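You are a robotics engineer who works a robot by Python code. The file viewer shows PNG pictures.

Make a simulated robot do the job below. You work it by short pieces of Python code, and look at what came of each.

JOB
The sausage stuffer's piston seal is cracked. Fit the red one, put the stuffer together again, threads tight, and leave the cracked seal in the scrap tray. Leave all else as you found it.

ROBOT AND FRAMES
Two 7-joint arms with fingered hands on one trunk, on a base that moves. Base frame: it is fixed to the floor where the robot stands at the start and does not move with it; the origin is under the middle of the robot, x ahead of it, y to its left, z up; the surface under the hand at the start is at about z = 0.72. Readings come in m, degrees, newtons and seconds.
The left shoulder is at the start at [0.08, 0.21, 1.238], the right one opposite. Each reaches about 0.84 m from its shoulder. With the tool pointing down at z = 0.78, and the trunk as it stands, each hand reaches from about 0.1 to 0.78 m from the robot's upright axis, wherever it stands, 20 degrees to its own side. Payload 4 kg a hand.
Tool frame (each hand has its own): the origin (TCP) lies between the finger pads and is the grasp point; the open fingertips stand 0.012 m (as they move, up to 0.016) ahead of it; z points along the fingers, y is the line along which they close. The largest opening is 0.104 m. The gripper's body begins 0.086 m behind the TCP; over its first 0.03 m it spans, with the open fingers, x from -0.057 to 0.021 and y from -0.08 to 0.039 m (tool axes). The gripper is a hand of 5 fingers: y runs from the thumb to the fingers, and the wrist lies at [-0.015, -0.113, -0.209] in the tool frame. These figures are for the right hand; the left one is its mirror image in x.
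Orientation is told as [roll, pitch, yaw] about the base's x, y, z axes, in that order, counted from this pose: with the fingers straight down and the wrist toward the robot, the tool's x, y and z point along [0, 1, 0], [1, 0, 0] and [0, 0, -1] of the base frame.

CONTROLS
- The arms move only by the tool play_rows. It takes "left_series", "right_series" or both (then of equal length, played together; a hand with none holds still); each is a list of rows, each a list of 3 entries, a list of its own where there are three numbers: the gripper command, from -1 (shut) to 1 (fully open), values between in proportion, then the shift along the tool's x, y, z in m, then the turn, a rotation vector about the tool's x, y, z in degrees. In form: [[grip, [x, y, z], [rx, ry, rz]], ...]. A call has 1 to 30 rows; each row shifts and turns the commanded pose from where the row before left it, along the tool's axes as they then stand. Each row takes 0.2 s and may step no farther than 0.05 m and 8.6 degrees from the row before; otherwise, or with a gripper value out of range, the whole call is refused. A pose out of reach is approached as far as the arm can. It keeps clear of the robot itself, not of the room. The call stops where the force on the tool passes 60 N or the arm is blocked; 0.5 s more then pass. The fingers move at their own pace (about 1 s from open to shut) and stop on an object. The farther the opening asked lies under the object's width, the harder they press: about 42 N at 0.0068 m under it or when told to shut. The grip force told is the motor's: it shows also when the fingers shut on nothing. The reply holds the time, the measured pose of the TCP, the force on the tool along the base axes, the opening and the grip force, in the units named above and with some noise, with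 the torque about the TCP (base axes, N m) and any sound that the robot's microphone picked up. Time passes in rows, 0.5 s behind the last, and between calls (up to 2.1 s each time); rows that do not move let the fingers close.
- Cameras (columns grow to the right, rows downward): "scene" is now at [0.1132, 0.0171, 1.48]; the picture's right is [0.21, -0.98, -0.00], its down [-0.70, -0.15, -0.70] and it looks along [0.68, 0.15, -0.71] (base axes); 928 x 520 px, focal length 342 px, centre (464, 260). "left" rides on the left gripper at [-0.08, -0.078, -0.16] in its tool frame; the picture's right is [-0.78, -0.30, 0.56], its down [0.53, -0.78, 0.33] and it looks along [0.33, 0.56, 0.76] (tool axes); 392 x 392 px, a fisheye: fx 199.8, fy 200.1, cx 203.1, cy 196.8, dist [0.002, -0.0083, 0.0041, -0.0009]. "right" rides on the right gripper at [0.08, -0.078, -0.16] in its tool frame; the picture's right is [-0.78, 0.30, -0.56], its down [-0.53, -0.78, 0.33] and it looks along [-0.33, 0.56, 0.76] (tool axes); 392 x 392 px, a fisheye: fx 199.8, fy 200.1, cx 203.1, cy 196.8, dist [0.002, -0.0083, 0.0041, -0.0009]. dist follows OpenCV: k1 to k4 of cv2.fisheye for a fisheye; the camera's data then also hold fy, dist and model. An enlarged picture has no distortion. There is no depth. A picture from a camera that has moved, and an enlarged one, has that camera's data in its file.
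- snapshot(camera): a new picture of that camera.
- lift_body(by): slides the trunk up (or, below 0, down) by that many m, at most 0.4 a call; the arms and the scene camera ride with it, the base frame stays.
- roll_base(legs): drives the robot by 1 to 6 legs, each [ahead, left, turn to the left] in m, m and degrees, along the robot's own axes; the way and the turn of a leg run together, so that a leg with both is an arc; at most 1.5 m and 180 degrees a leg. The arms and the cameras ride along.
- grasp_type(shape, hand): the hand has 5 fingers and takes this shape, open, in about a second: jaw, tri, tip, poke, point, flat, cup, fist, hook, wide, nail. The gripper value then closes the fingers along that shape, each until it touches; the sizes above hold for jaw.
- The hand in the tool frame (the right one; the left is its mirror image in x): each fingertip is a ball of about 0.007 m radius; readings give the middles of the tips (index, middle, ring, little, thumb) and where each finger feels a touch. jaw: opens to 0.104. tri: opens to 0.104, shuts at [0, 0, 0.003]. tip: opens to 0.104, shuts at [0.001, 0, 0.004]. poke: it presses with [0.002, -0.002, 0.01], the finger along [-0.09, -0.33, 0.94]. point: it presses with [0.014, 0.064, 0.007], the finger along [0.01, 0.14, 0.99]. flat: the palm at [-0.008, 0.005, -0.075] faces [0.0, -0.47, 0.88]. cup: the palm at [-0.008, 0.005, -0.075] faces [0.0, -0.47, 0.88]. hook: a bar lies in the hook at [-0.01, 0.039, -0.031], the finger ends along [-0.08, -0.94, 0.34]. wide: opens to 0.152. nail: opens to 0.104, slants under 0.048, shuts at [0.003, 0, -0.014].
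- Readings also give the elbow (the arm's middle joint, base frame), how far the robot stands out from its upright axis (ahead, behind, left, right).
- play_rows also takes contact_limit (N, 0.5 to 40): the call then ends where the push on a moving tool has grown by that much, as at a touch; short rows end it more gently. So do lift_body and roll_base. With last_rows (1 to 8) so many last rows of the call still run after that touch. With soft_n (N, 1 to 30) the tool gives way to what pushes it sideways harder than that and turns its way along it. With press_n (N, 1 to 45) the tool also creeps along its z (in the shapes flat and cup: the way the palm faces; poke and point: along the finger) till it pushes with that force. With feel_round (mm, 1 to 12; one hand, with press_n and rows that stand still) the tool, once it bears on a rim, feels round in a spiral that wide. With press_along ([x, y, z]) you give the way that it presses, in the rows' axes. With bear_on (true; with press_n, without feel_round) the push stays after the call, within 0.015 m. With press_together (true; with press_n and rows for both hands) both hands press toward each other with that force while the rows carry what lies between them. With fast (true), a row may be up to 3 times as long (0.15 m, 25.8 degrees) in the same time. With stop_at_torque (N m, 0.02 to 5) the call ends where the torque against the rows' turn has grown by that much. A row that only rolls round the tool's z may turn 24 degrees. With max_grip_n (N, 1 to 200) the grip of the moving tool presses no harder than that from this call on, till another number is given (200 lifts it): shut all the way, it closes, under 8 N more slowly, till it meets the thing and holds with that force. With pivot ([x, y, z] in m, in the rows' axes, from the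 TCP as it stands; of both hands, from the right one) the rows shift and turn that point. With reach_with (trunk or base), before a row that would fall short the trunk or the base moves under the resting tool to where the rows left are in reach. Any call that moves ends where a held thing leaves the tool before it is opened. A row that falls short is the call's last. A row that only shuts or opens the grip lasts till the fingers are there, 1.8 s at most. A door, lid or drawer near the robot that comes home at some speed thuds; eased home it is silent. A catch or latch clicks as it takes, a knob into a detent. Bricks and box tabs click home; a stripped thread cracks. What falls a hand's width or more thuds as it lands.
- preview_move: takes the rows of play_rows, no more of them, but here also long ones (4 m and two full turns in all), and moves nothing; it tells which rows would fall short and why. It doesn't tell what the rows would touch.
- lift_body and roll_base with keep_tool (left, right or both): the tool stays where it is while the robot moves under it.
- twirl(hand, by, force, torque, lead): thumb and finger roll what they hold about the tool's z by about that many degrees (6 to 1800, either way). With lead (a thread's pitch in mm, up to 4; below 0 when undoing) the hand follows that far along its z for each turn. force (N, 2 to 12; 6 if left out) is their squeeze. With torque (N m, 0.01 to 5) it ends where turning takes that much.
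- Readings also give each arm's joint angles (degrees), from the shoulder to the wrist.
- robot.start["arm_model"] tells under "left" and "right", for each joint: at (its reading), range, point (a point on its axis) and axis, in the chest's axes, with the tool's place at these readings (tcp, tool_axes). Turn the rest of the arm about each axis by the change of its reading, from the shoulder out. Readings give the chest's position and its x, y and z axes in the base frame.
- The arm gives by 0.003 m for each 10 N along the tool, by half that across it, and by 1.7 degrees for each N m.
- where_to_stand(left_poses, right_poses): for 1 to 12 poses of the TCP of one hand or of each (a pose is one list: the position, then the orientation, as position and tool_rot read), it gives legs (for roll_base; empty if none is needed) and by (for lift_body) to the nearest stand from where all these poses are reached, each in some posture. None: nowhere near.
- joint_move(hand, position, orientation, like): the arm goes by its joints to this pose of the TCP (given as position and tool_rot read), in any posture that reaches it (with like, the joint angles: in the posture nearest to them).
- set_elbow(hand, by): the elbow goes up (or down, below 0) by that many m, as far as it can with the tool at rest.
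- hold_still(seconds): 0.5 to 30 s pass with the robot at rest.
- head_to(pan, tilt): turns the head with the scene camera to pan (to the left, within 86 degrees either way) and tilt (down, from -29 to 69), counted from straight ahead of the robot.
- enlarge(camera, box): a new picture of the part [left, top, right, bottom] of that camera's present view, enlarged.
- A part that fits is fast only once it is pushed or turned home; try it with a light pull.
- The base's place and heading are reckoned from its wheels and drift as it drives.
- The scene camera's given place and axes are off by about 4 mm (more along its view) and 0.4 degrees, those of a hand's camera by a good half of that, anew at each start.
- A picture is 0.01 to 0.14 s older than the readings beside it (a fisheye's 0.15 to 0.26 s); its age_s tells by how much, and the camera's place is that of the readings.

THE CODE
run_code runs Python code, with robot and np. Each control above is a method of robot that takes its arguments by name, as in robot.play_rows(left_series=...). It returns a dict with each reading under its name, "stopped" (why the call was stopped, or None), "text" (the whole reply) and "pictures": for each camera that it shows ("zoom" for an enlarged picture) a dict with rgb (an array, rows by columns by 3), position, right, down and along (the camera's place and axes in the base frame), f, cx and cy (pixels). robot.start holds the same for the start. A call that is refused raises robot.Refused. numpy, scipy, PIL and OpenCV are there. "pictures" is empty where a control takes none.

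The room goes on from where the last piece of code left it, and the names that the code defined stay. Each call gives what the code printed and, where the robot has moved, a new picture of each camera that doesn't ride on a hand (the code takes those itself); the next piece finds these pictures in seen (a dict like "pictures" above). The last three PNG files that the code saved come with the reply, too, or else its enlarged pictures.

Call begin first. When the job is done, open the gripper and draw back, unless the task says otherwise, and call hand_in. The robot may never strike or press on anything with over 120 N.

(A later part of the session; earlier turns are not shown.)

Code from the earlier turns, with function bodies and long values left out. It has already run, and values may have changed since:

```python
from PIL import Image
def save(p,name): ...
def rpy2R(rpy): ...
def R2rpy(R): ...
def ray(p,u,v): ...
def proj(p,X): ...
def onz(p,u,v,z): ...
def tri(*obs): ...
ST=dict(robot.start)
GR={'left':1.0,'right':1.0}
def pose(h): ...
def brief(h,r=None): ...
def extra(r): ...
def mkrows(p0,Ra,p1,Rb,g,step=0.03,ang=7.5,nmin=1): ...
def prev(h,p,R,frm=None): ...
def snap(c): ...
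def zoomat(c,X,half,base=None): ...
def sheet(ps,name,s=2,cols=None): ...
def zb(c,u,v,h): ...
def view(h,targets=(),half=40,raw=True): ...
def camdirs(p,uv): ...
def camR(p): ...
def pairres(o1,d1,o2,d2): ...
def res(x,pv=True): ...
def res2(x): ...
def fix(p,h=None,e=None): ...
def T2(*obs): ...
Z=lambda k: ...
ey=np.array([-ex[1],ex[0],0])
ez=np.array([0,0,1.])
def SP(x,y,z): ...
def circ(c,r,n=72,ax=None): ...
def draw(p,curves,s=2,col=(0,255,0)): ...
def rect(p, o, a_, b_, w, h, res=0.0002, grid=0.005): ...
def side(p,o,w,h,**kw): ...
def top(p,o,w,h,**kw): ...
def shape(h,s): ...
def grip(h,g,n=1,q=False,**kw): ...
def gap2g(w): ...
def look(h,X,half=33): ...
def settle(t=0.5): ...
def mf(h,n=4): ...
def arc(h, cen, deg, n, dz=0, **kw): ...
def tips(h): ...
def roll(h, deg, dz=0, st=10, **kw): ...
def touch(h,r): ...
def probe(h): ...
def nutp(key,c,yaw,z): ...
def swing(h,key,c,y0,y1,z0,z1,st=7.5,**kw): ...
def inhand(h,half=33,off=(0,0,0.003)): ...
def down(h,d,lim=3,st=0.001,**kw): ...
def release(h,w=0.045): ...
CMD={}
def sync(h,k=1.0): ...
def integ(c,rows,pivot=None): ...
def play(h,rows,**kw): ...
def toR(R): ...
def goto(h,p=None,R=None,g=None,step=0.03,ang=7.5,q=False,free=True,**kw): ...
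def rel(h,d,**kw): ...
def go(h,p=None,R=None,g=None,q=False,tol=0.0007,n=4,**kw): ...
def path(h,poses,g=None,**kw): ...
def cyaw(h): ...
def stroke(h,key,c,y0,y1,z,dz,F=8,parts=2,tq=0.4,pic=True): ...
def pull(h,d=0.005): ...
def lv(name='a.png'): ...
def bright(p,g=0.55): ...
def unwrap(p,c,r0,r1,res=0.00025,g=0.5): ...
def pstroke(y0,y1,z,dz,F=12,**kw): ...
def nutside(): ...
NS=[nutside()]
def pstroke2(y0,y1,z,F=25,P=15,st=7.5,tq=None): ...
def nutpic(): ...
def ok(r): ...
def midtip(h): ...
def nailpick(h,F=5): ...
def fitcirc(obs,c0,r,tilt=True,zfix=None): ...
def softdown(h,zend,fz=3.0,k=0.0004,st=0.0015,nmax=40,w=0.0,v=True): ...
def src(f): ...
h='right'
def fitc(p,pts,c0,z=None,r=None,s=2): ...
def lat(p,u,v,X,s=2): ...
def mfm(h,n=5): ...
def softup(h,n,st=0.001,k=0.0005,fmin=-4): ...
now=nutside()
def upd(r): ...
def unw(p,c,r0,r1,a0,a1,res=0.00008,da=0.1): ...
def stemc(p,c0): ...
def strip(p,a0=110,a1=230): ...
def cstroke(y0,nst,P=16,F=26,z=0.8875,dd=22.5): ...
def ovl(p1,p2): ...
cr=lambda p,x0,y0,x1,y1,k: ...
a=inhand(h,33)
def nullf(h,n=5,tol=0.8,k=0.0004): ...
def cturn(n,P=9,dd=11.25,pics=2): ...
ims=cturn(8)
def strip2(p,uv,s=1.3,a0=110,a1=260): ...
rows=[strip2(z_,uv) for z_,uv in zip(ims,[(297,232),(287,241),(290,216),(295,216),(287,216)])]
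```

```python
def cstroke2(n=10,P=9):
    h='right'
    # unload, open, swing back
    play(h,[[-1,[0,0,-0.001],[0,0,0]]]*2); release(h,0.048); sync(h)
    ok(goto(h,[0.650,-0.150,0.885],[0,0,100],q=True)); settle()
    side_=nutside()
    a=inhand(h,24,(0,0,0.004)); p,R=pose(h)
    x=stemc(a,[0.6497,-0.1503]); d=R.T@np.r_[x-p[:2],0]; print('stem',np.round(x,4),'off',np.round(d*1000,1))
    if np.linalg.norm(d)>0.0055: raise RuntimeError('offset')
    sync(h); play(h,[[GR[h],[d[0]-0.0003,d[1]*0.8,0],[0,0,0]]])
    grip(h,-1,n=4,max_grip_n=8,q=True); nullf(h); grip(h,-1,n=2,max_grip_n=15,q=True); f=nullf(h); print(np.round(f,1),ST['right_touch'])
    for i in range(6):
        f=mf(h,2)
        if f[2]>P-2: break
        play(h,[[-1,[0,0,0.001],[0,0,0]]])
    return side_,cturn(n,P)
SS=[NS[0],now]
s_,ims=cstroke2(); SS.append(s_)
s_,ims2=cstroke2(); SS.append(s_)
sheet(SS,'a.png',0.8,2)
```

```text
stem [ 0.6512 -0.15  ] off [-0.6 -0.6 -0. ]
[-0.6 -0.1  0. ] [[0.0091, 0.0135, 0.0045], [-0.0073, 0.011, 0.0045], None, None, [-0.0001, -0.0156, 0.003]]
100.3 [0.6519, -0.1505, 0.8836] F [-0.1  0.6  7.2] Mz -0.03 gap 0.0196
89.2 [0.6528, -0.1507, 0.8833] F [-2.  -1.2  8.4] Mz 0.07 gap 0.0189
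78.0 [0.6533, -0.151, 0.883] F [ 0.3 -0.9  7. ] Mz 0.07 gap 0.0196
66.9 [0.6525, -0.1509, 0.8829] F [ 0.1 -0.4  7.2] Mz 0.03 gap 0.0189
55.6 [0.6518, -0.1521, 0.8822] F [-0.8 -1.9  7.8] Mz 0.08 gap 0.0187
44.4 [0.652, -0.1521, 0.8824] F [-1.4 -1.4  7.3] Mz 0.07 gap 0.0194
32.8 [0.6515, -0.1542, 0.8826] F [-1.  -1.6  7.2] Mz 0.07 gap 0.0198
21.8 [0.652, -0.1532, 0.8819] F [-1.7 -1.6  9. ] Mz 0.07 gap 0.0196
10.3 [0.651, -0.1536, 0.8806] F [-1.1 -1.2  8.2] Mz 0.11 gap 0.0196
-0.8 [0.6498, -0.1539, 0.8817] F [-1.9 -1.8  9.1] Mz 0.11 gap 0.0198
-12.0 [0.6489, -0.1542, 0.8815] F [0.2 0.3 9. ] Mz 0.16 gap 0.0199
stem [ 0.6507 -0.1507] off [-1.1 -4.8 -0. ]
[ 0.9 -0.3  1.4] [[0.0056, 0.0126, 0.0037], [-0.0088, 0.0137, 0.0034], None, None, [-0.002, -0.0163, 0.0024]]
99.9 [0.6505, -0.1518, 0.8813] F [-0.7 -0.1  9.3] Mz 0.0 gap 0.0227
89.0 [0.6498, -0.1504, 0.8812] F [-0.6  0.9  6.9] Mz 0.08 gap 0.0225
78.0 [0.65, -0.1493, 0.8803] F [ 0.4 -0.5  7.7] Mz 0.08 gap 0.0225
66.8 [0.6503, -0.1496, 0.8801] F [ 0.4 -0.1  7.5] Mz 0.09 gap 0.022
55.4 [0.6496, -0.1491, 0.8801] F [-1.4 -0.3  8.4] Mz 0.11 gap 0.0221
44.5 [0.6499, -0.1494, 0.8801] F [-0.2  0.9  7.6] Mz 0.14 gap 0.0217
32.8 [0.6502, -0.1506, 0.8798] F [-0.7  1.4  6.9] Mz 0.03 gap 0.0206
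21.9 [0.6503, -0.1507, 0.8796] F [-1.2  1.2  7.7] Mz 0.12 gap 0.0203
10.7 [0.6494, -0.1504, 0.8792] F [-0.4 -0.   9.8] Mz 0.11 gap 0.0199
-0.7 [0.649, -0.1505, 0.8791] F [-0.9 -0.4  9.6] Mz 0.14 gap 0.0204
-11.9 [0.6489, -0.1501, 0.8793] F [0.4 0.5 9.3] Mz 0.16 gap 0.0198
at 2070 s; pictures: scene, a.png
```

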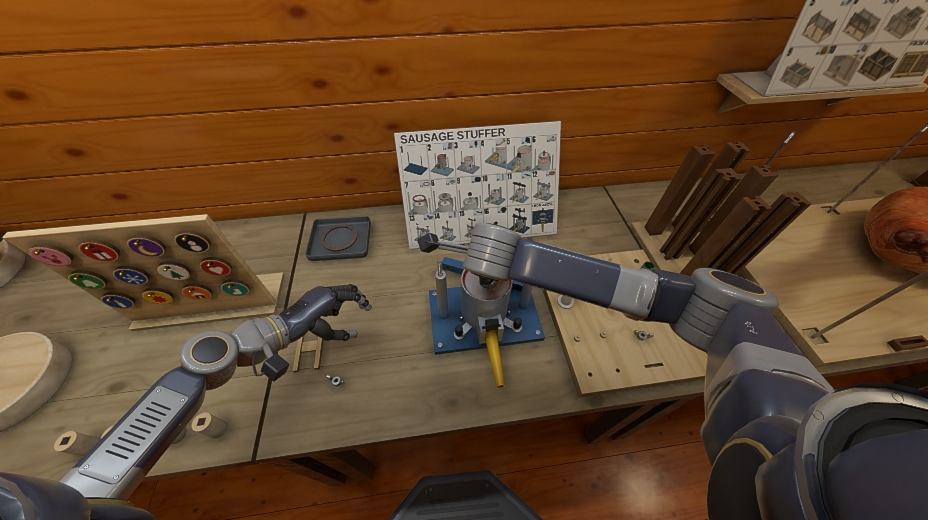

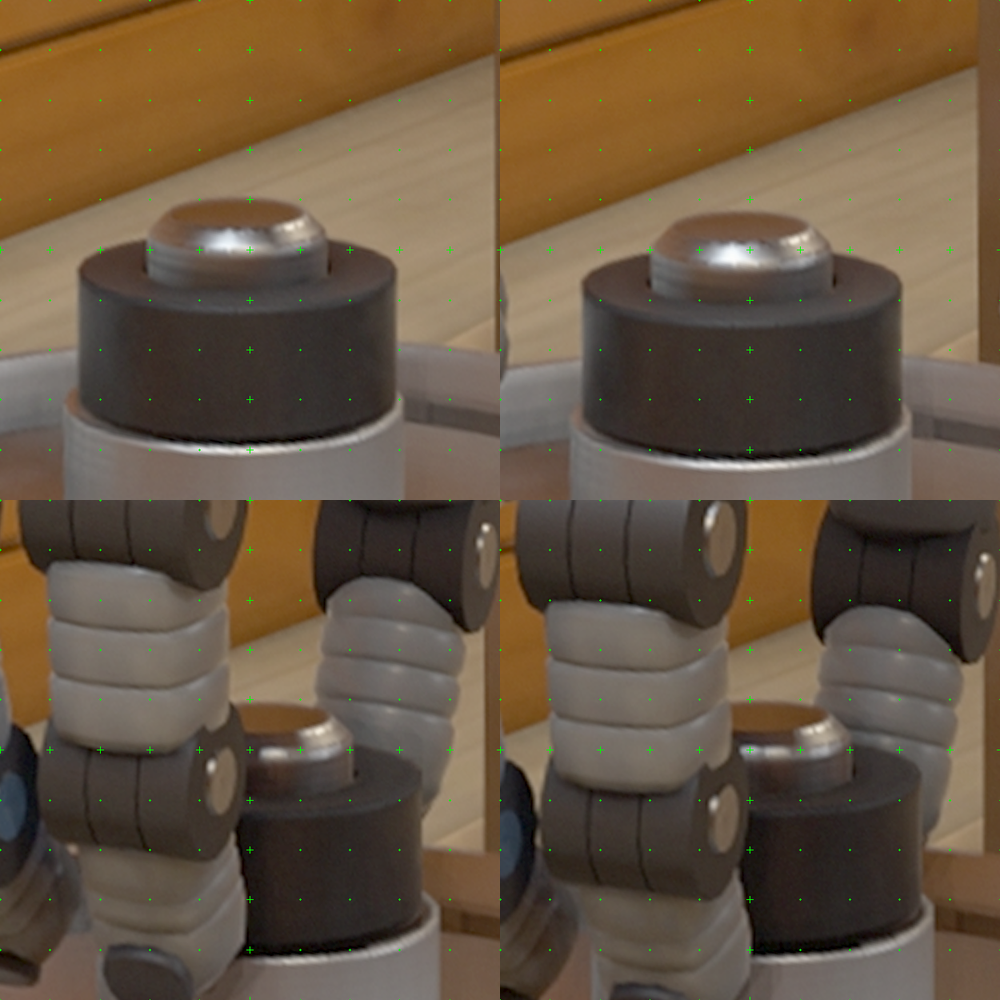

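```python
def strip3(p,a0=100,a1=250):
    x=stemc(p,[0.6503,-0.151]); kw=dict(da=0.1,res=0.00012); print(np.round(x,4))
    return np.vstack([unw(p,[x[0],x[1],0.8895],0.0055,0.0095,a0,a1,**kw),unw(p,[x[0],x[1],0.8855],0.0145,0.017,a0,a1,**kw),unw(p,[x[0],x[1],0.872],0.0155,0.018,a0,a1,**kw),np.full((3,int(round((a1-a0)/0.1)),3),(0,255,0),np.uint8)])
Image.fromarray(np.vstack([strip3(z_) for z_ in ims+ims2])).save('a.png')
```

```text
[ 0.652  -0.1488]
[ 0.6514 -0.1497]
[ 0.6503 -0.1505]
[ 0.6513 -0.1502]
[ 0.6503 -0.1511]
[ 0.6495 -0.1514]
[ 0.6512 -0.1491]
[ 0.6518 -0.1488]
[ 0.6518 -0.1518]
[ 0.6508 -0.1538]
[ 0.6524 -0.155 ]
[ 0.6487 -0.1543]
at 2070 s; pictures: a.png
```

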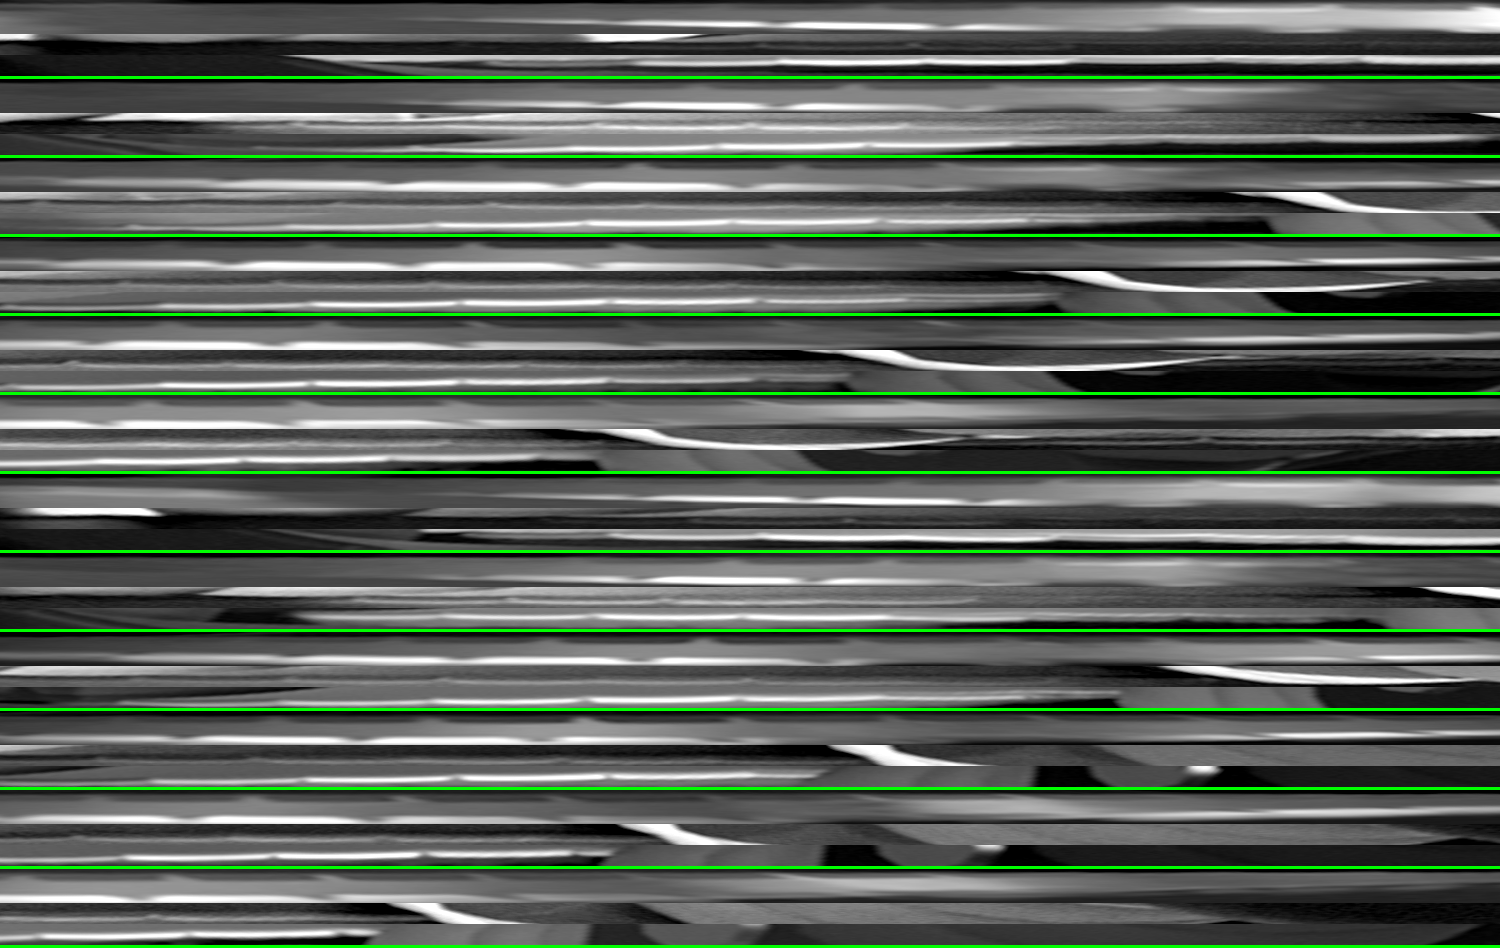

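```python
play(h,[[-1,[0,0,-0.001],[0,0,0]]]*2); release(h,0.048); sync(h)
ok(goto(h,[0.6505,-0.1515,0.885],[0,0,30],q=True)); settle()
a=inhand(h,24,(0,0,0.004)); p,R=pose(h)
x=stemc(a,[0.6503,-0.1515]); d=R.T@np.r_[x-p[:2],0]; print('stem',np.round(x,4),'off',np.round(d*1000,1))
assert np.linalg.norm(d)<0.005
sync(h); play(h,[[GR[h],[d[0]-0.0003,d[1]*0.8,0],[0,0,0]]])
grip(h,-1,n=4,max_grip_n=8,q=True); nullf(h); grip(h,-1,n=2,max_grip_n=10,q=True); print(nullf(h))
b=look('left',np.array([0.651,-0.152,0.88]),33)
softup(h,8,fmin=-6)
print(mf(h),pose(h)[0])
b2=look('left',np.array([0.651,-0.152,0.88]),33)
sheet([b,b2],'a.png')
```

```text
stem [ 0.6496 -0.1541] off [-0.4 -1.9  0. ]
[-0.27 -0.16  0.05]
   [ 0.65   -0.153   0.8828] [-0.2 -0.2  0.3]
   [ 0.65   -0.153   0.8828] [ 0.1 -0.   0. ]
   [ 0.6501 -0.154   0.8852] [-0.1  0.1 -1.6]
   [ 0.6506 -0.1548  0.8866] [-0.1 -0.2 -2.5]
   [ 0.6504 -0.1537  0.8879] [-0.1  0.1 -2.6]
   [ 0.6504 -0.1533  0.8885] [-0.1 -0.  -2.3]
   [ 0.6513 -0.1546  0.8888] [ 0.   0.2 -2.4]
   [ 0.6518 -0.1535  0.8904] [-0.2 -0.1 -2.2]
[-0.21 -0.19 -2.68] [ 0.6491 -0.1537  0.8909]
at 2093 s; pictures: scene, a.png
```

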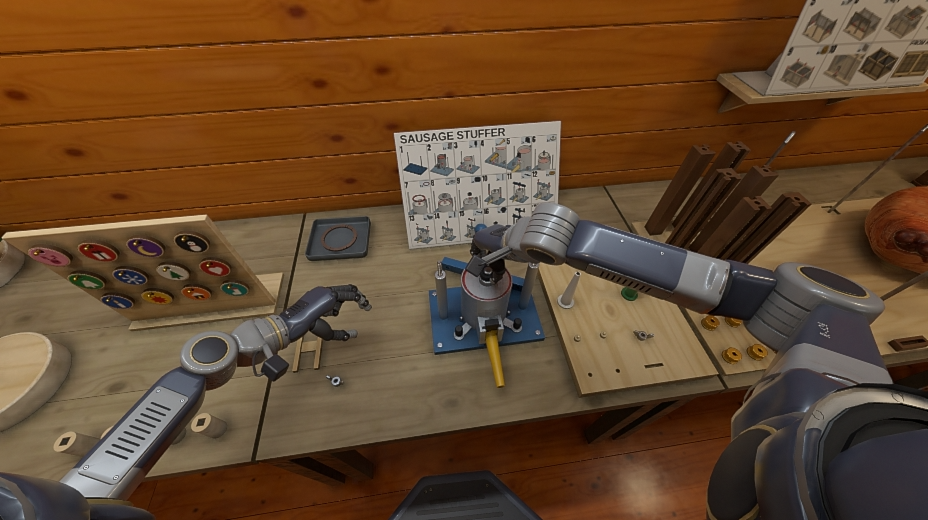

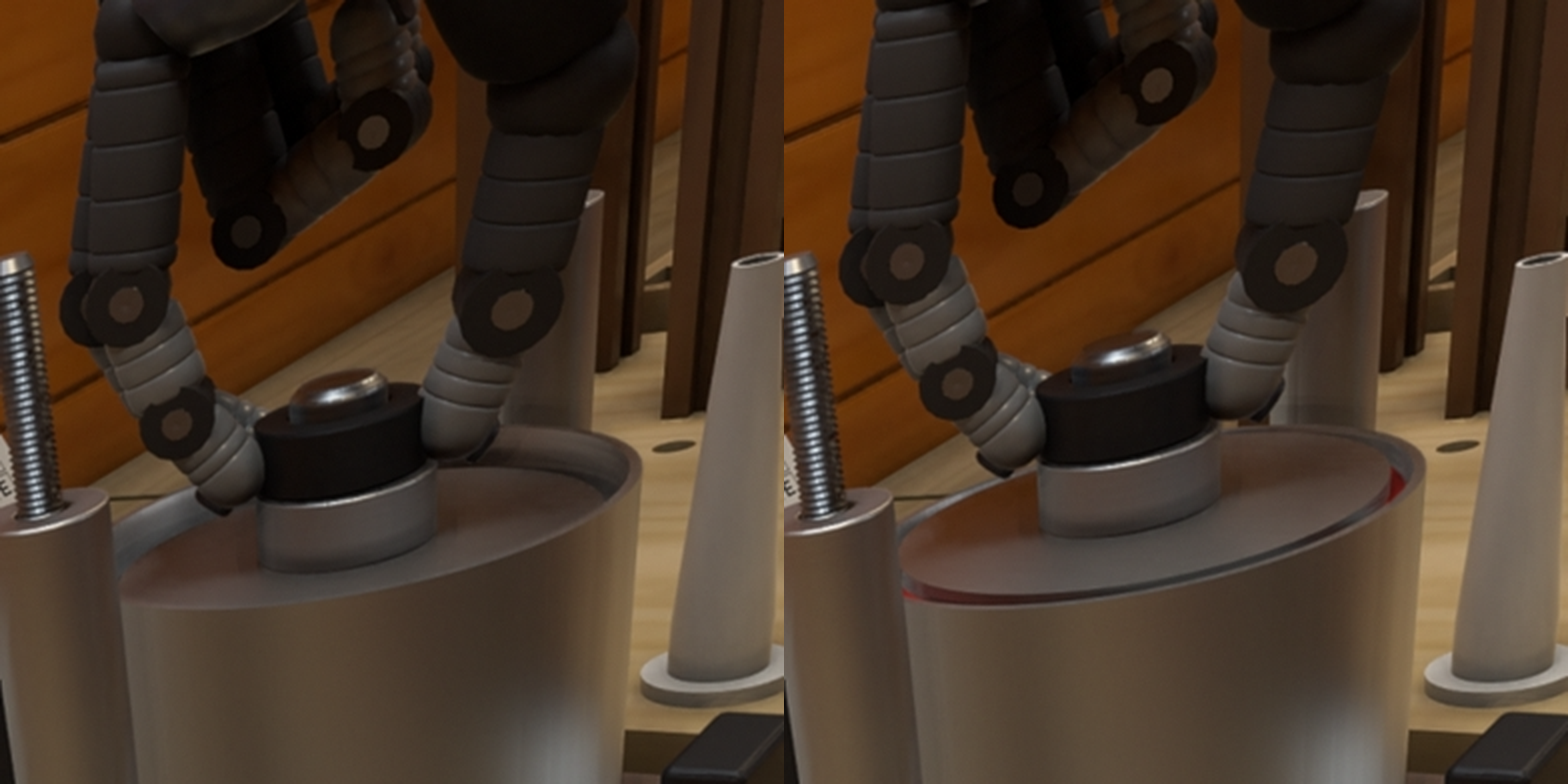

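```python
print(softdown(h,0.878,fz=3.0,st=0.0015,k=0.0005,nmax=14,v=False),pose(h)[0])
play(h,[[-1,[0,0,-0.0007],[0,0,0]]]); release(h,0.05); sync(h)
ok(goto(h,pose(h)[0]+[0,0,0.06],step=0.01,q=True))
b2=look('left',np.array([0.651,-0.152,0.88]),33)
ok(goto(h,[0.70,-0.25,1.02],[0,0,40],q=True))
ok(goto(h,[0.80,-0.30,0.98],[0,-15,50],g=1.0)); settle()
V1=fix(snap(h),h); V1z=look(h,np.array([0.79,-0.19,0.75]),75)
sheet([V1z,b2],'a.png'); print(V1z['position'])
```

```text
('force', array([-0.5 ,  0.27,  3.93])) [ 0.6499 -0.1529  0.8836]
right t 2113.6 p [0.7985, -0.2993, 0.9795] rot [0.1, -15.2, 50.1] F [-0.3, 0.0, -0.8] M [0.01, -0.04, -0.04] gap 0.0955 gf 0.1 stop: None
[ 0.6617 -0.3403  1.1146]
at 2116 s; pictures: scene, a.png
```

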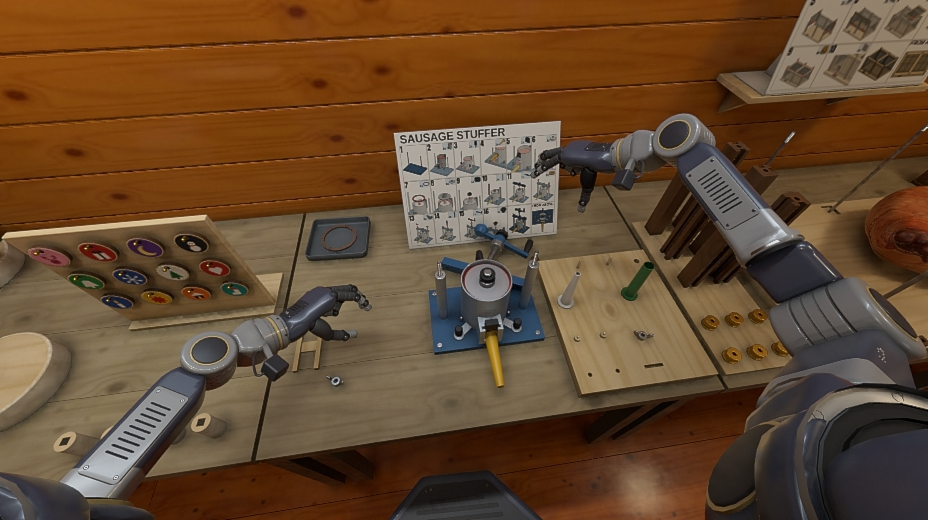

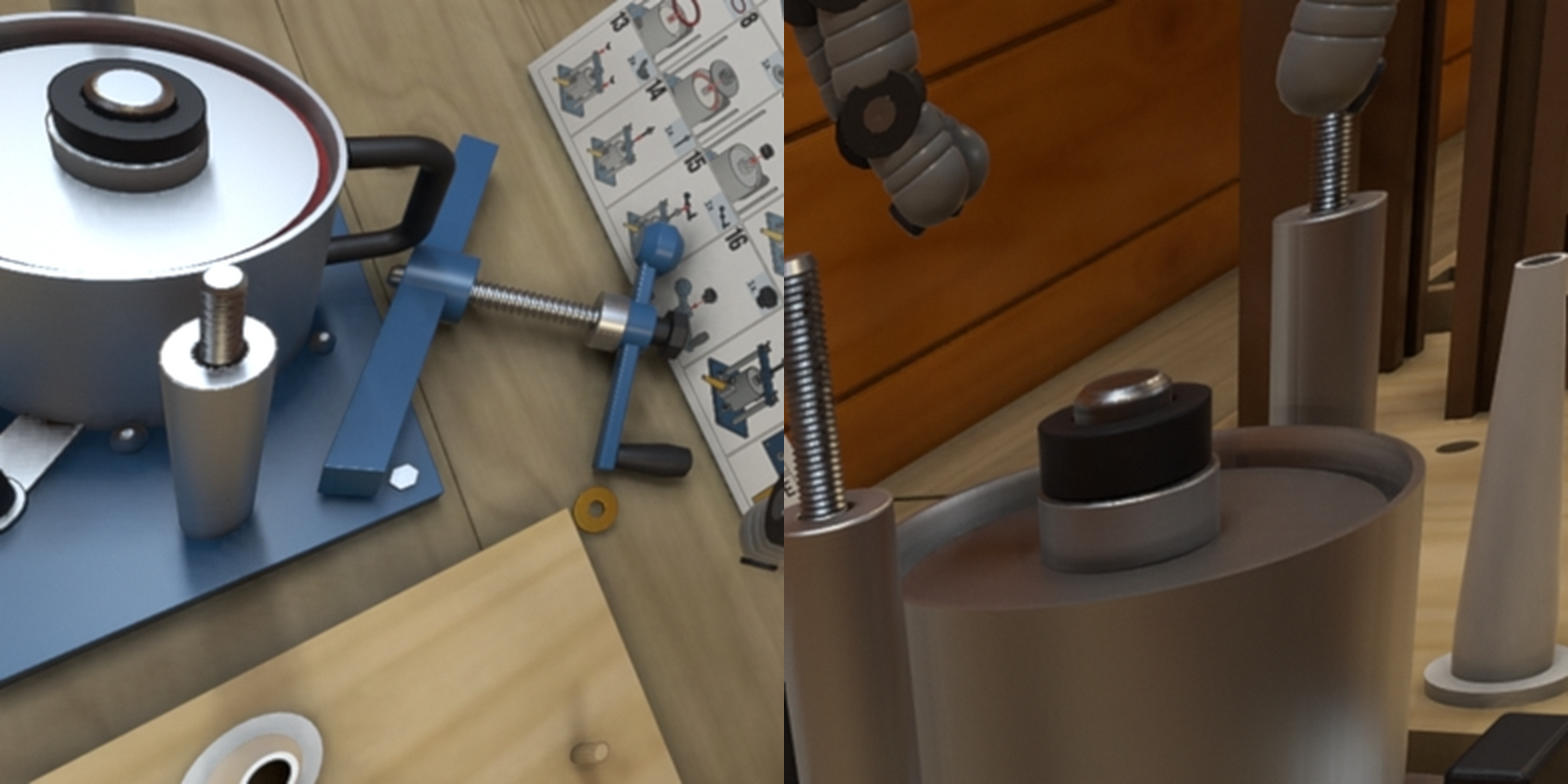

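```python
print(prev('right',[0.82,-0.15,1.0],[0,-10,60]))
r=goto(h,[0.82,-0.17,1.0],[0,-5,80]); settle()
V2z=look(h,np.array([0.79,-0.19,0.75]),75); print(V2z['position'])
ok(goto(h,[0.66,-0.36,1.02],[0,-10,40],q=True))
ok(goto('left',[0.62,0.08,0.98],[-10,-15,-25],q=True))
r=goto('left',[0.78,0.0,0.93],[-15,-15,-55]); settle()
V3z=look('left',np.array([0.79,-0.19,0.75]),70); print(V3z['position'])
sheet([V2z,V3z],'a.png')
sc=fix(snap('scene'),'scene'); V4z=fix(zoomat('scene',np.array([0.80,-0.18,0.75]),43,sc),'scene'); save(V4z,'b.png')
```

```text
{'stopped': None, 'text': 'every row is in reach\nright fingertips at the last pose, as now bent (base frame): [[0.844, -0.098, 1.009], [0.858, -0.106, 1.008], [0.834, -0.179, 1.055], [0.842, -0.187, 1.06], [0.791, -0.203, 0.99]]', 'every row is in reach': '', 'right fingertips at the last pose, as now bent (base frame)': [[0.844, -0.098, 1.009], [0.858, -0.106, 1.008], [0.834, -0.179, 1.055], [0.842, -0.187, 1.06], [0.791, -0.203, 0.99]], 'pictures': {}}
right t 2120.0 p [0.8218, -0.1712, 1.0019] rot [0.1, -5.1, 80.0] F [-0.2, 0.6, 0.1] M [0.01, -0.05, -0.01] gap 0.0955 gf 0.1 stop: None
[ 0.73   -0.2499  1.1542]
left t 2129.3 p [0.781, -0.0011, 0.9291] rot [-15.2, -15.1, -55.0] F [-0.3, 0.5, -0.2] M [0.01, 0.01, 0.01] gap 0.0376 gf 0.0 stop: None
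[0.6849 0.0767 1.0767]
at 2133 s; pictures: scene, a.png, b.png
```

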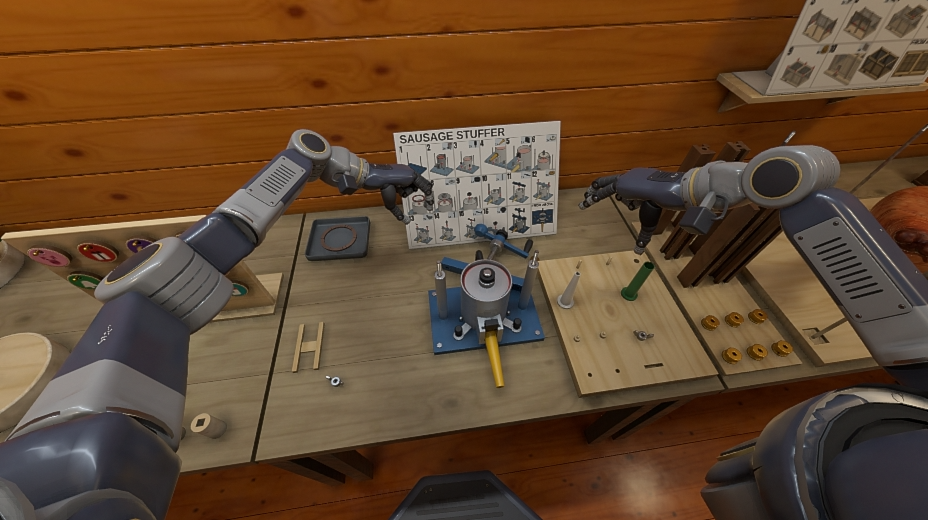

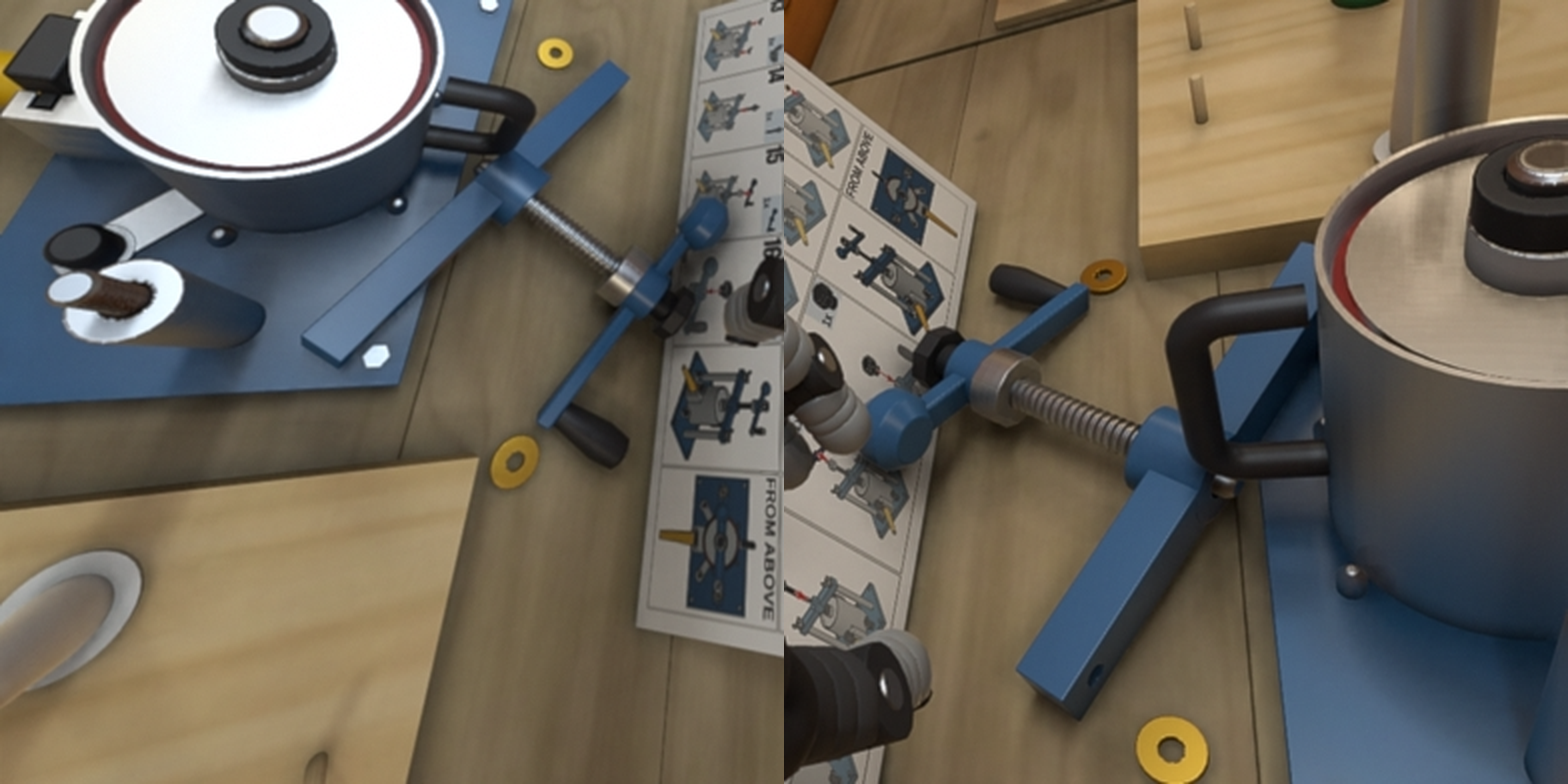

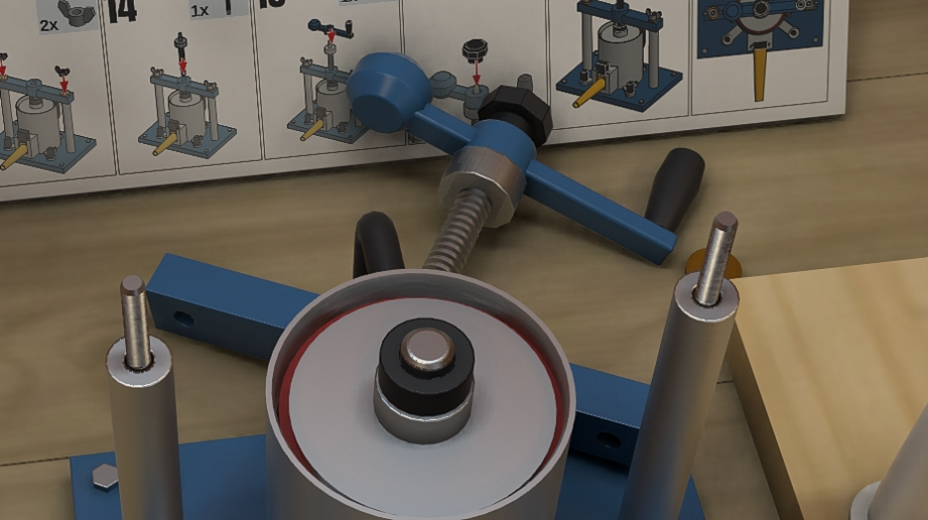

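```python
def T(*obs):
    X,e=tri(*[(p,u/(1 if p['rgb'].shape[1]>500 else 2),v/(1 if p['rgb'].shape[1]>500 else 2)) for p,u,v in obs]); print(np.round(X,4),np.round(e*1000,1)); return X
print('L end top, upper face side'); A1=T((V1z,499,146),(V2z,630,77),(V3z,233,670),(V4z,167,254))
print('L end top, under side'); A2=T((V1z,464,133),(V2z,611,60),(V3z,277,703),(V4z,146,290))
print('L end bottom under'); A3=T((V3z,297,720),(V4z,156,328))
print('R end top upper'); B1=T((V1z,381,473),(V2z,339,362))
print('R end top under'); B2=T((V1z,326,467),(V2z,302,335))
print('ball'); BL=T((V1z,657,245),(V2z,703,222),(V3z,112,428),(V4z,390,92))
print('sp at boss'); S1=T((V1z,472,291),(V2z,530,203),(V3z,347,440))
print('sp at collar'); S2=T((V1z,600,314),(V2z,614,271),(V3z,228,391),(V4z,474,198))
print('knob'); KB=T((V1z,678,332),(V2z,673,313),(V3z,152,358),(V4z,516,113))
print('handle end'); HE=T((V1z,688,461),(V2z,620,450),(V3z,212,278),(V4z,686,160))
print('washL'); WL=T((V2z,555,52),(V3z,388,749))
print('washR'); WR=T((V1z,595,509),(V2z,514,462),(V3z,319,276))
print('handle of barrel top back'); T((V1z,443,150),(V2z,524,106),(V3z,398,330),(V4z,375,225))
print('sheet BR');T((V2z,636,627),(V3z,193,204),(V4z,845,113))
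print('sheet BL');T((V1z,528,65),(V2z,699,12))
print('board corner');T((V1z,570,508),(V2z,477,458),(V3z,356,248))
```

```text
L end top, upper face side
[ 0.8032 -0.0516  0.7478] [0.4 1.1 0.3 0.7]
L end top, under side
[ 0.7846 -0.043   0.7468] [0.6 1.6 0.4 1.4]
L end bottom under
[ 0.783  -0.0473  0.7206] [0.3 0.3]
R end top upper
[ 0.7157 -0.255   0.7685] [0.2 0.2]
R end top under
[ 0.6972 -0.2465  0.7688] [0.4 0.4]
ball
[ 0.8797 -0.1479  0.7708] [0.8 0.7 0.6 1.1]
sp at boss
[ 0.7722 -0.1602  0.7519] [2.9 2.  4.8]
sp at collar
[ 0.8358 -0.1866  0.7516] [2.  2.1 1.3 1.6]
knob
[ 0.8823 -0.2064  0.7544] [2.1 2.  0.7 0.4]
handle end
[ 0.8757 -0.2858  0.7327] [1.  1.8 0.6 1.1]
washL
[ 0.7483 -0.0423  0.7258] [0.1 0.1]
washR
[ 0.818  -0.2941  0.7228] [0.5 0.2 0.4]
handle of barrel top back
[ 0.7401 -0.1365  0.8474] [1.3 0.5 1.  2.3]
sheet BR
[ 0.9133 -0.3668  0.7241] [0.6 0.6 0.5]
sheet BL
[0.8462 0.0457 0.7299] [0.2 0.2]
board corner
[ 0.7952 -0.2915  0.7448] [1.4 0.9 0.5]
at 2133 s; pictures: none, as the robot has not moved
```

```python
def nrm(v): v=np.array(v,float); return v/np.linalg.norm(v)
def line(a,b,n=40): return np.linspace(a,b,n)
def unit_curves(C,s,u):
    s=nrm(s); u=nrm(u-s*(u@s)); w=np.cross(s,u); cur=[]
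    for i in(-1,1):
        for j in(-1,1):
            cur.append(line(C+i*0.01*s+j*0.0135*w-0.111*u,C+i*0.01*s+j*0.0135*w+0.111*u,50))
    for t,r in [(-0.01,0.018),(0.02,0.018),(0.02,0.0065),(0.089,0.0065),(0.089,0.018),(0.107,0.018),(-0.017,0.0065),(0.147,0.018)]:
        cur.append(circ(C+t*s,r,36,ax=s))
    for k in(-1,1): cur.append(circ(C-0.01*s+k*0.095*u,0.0047,16,ax=s))
    return cur
u_=nrm((B1+B2-A1-A2)); s_=nrm([0.915,-0.40,0.05]); s_=nrm(s_-u_*(s_@u_)); w_=np.cross(s_,u_); 
if w_[2]<0: w_=-w_
C_=(A1+A2+B1+B2)/4-0.0135*w_; print(C_,s_,u_,w_)
cur=unit_curves(C_,s_,u_)
def crop(p,X,hw=260):
    u,v=proj(p,X)*3; im=draw(p,cur,s=3)['rgb']; u=int(np.clip(u,hw+100,im.shape[1]-hw-100)); v=int(np.clip(v,hw,im.shape[0]-hw)); return dict(rgb=im[v-hw:v+hw,u-hw-100:u+hw+100])
X=C_+0.065*s_
sheet([crop(V1z,X),crop(V2z,X),crop(V3z,X),crop(V4z,X)],'a.png',1,2)
```

```text
[ 0.7503 -0.1505  0.7446] [ 0.9194 -0.3902  0.049 ] [-0.3932 -0.9144  0.096 ] [-0.0073  0.1075  0.9942]
at 2133 s; pictures: a.png
```

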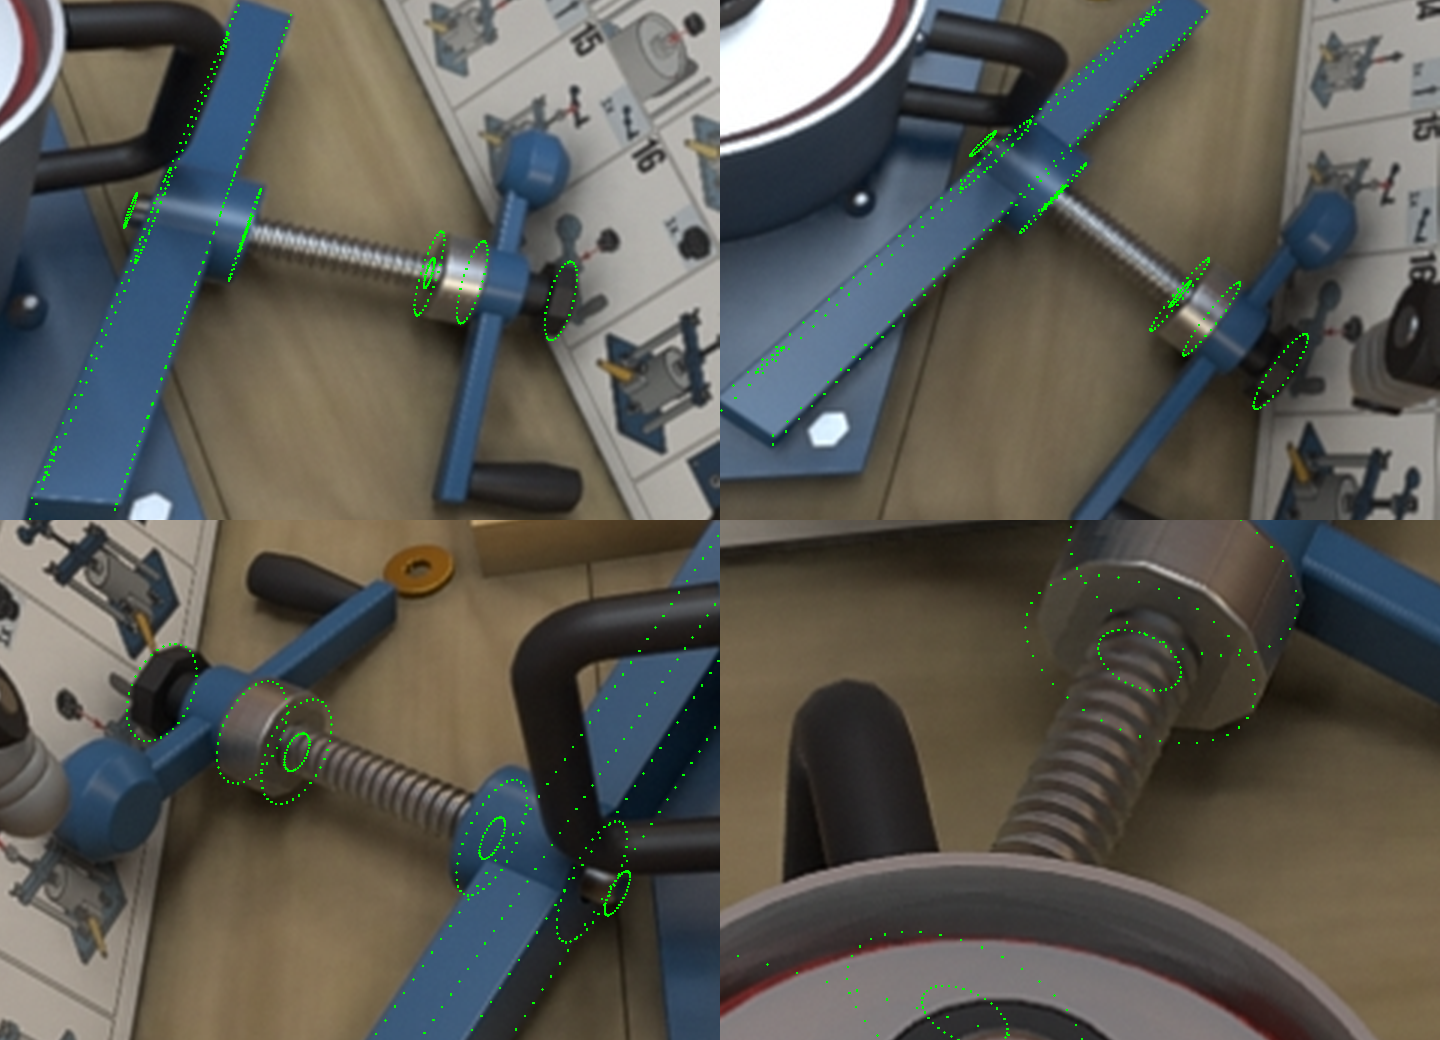

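```python
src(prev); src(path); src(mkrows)
C_=C_+[0,0,0.0007]
def pickpose(t=0.068,depth=0.006,phi=0):
    x=-s_; z0=nrm(-(ez-(ez@s_)*s_)); y0=np.cross(z0,x)
    c,sn=np.cos(np.radians(phi)),np.sin(np.radians(phi))
    z=c*z0-sn*y0; y=np.cross(z,x); R=np.column_stack([x,y,z])
    return C_+t*s_+depth*z,R
Q=np.column_stack([ez,-ey,np.cross(ez,-ey)])@np.column_stack([s_,u_,np.cross(s_,u_)]).T
CF=SP(0,0,0.912)
for phi in (0,10,20):
    p,R=pickpose(phi=phi); pu=CF+Q@(p-C_); Ru=Q@R
    print(phi,np.round(p,4),np.round(R2rpy(R),1),'cam',np.round(p+R@[0.08,-0.078,-0.16],3),'wrist',np.round(p+R@[-0.015,-0.113,-0.209],3))
    print('   up',np.round(pu,4),np.round(Ru[:,2],2),'cam',np.round(pu+Ru@[0.08,-0.078,-0.16],3),'wrist',np.round(pu+Ru@[-0.015,-0.113,-0.209],3))
print(ST['right_joint angles'],ST['chest position'],[ (j['range']) for j in robot.start['arm_model']['right']['joints']] if 'joints' in robot.start['arm_model']['right'] else robot.start['arm_model']['right'])
```

```text
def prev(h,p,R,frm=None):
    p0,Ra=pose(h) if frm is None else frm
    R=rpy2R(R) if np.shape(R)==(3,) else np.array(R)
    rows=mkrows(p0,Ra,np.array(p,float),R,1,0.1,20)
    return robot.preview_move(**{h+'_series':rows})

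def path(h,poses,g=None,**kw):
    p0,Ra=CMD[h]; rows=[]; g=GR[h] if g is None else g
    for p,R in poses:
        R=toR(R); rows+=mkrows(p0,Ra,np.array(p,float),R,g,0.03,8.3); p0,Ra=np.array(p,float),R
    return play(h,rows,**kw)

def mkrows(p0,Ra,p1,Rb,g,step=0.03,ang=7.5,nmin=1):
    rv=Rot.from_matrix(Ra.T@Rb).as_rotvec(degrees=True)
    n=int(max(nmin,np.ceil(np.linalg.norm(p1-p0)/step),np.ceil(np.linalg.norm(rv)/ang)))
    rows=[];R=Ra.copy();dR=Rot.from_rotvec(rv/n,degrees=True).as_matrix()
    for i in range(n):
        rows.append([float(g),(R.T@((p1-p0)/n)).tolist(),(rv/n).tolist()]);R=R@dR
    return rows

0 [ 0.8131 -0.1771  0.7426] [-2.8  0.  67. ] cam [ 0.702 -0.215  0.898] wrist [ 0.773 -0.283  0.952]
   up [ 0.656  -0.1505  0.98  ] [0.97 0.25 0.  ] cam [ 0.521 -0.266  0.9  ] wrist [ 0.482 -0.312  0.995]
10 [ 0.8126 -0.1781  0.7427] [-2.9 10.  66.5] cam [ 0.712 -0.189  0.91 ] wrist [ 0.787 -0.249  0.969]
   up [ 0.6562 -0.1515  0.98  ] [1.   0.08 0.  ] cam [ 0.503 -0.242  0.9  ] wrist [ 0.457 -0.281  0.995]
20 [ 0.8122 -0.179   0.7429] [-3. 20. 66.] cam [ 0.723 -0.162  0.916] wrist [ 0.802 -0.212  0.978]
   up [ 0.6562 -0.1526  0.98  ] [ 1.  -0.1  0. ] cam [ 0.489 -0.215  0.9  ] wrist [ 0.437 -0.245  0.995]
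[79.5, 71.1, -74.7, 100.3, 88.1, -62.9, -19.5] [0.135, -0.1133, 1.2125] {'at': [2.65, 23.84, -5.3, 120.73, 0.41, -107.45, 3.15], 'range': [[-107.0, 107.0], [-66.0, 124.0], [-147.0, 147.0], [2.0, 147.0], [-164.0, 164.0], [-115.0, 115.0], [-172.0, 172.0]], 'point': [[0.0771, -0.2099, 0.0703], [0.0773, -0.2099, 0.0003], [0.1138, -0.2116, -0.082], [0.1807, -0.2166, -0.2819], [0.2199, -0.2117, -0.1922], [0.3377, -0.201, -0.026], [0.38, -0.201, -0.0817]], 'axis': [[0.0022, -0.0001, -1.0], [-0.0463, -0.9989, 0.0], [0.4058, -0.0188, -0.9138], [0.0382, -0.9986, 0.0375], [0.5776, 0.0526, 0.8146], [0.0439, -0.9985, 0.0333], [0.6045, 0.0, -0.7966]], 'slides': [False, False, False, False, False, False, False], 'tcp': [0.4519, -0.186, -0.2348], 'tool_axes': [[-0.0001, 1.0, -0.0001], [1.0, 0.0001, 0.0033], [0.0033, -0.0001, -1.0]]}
at 2133 s; pictures: none, as the robot has not moved
```

```python
ok(goto('left',[0.62,0.08,0.98],[-10,-15,-25],q=True))
ok(goto('left',[0.56,0.10,0.87],[-25,-25,-20],q=True))
ok(goto(h,[0.57,-0.2,1.0],[0,0,20],g=gap2g(0.03),q=True))
ok(goto(h,[0.53,-0.07,0.93],[0,0,20],q=True)); settle()
ims=[]
for gp in (0.03,0.014,0.006,None):
    grip(h,-1 if gp is None else gap2g(gp),n=5,q=True,max_grip_n=30); settle()
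    p,R=pose(h); z=look('left',p+R@[0,0,-0.015],40)
    ims.append(bright(rect(z,p+R@[0.0,0,-0.015],-R[:,1],-R[:,2],0.08,0.07,res=0.0001),0.6)); print(gp,ST['right_fingertips'])
print(R.T@(np.array(z['position'])-p))
sheet(ims,'a.png',0.9,2)
```

```text
0.03 [[0.0084, 0.022, 0.0038], [-0.0092, 0.0224, 0.0045], [-0.0251, -0.0068, -0.0549], [-0.037, -0.008, -0.0622], [-0.0004, -0.0227, 0.003]]
0.014 [[0.0094, 0.0141, 0.0034], [-0.0097, 0.0143, 0.0022], [-0.0251, -0.0068, -0.0549], [-0.037, -0.008, -0.0622], [0.0001, -0.0148, 0.0031]]
0.006 [[0.0081, 0.0088, 0.004], [-0.0092, 0.0094, 0.0046], [-0.0251, -0.0068, -0.0549], [-0.037, -0.008, -0.0622], [0.0006, -0.0106, 0.0026]]
None [[0.0081, 0.003, 0.0041], [-0.0096, 0.0011, 0.0019], [-0.0249, -0.0038, -0.0661], [-0.0365, -0.0046, -0.0703], [0.0001, 0.0001, 0.0008]]
[ 0.2379 -0.0282 -0.0659]
at 2152 s; pictures: scene, a.png
```

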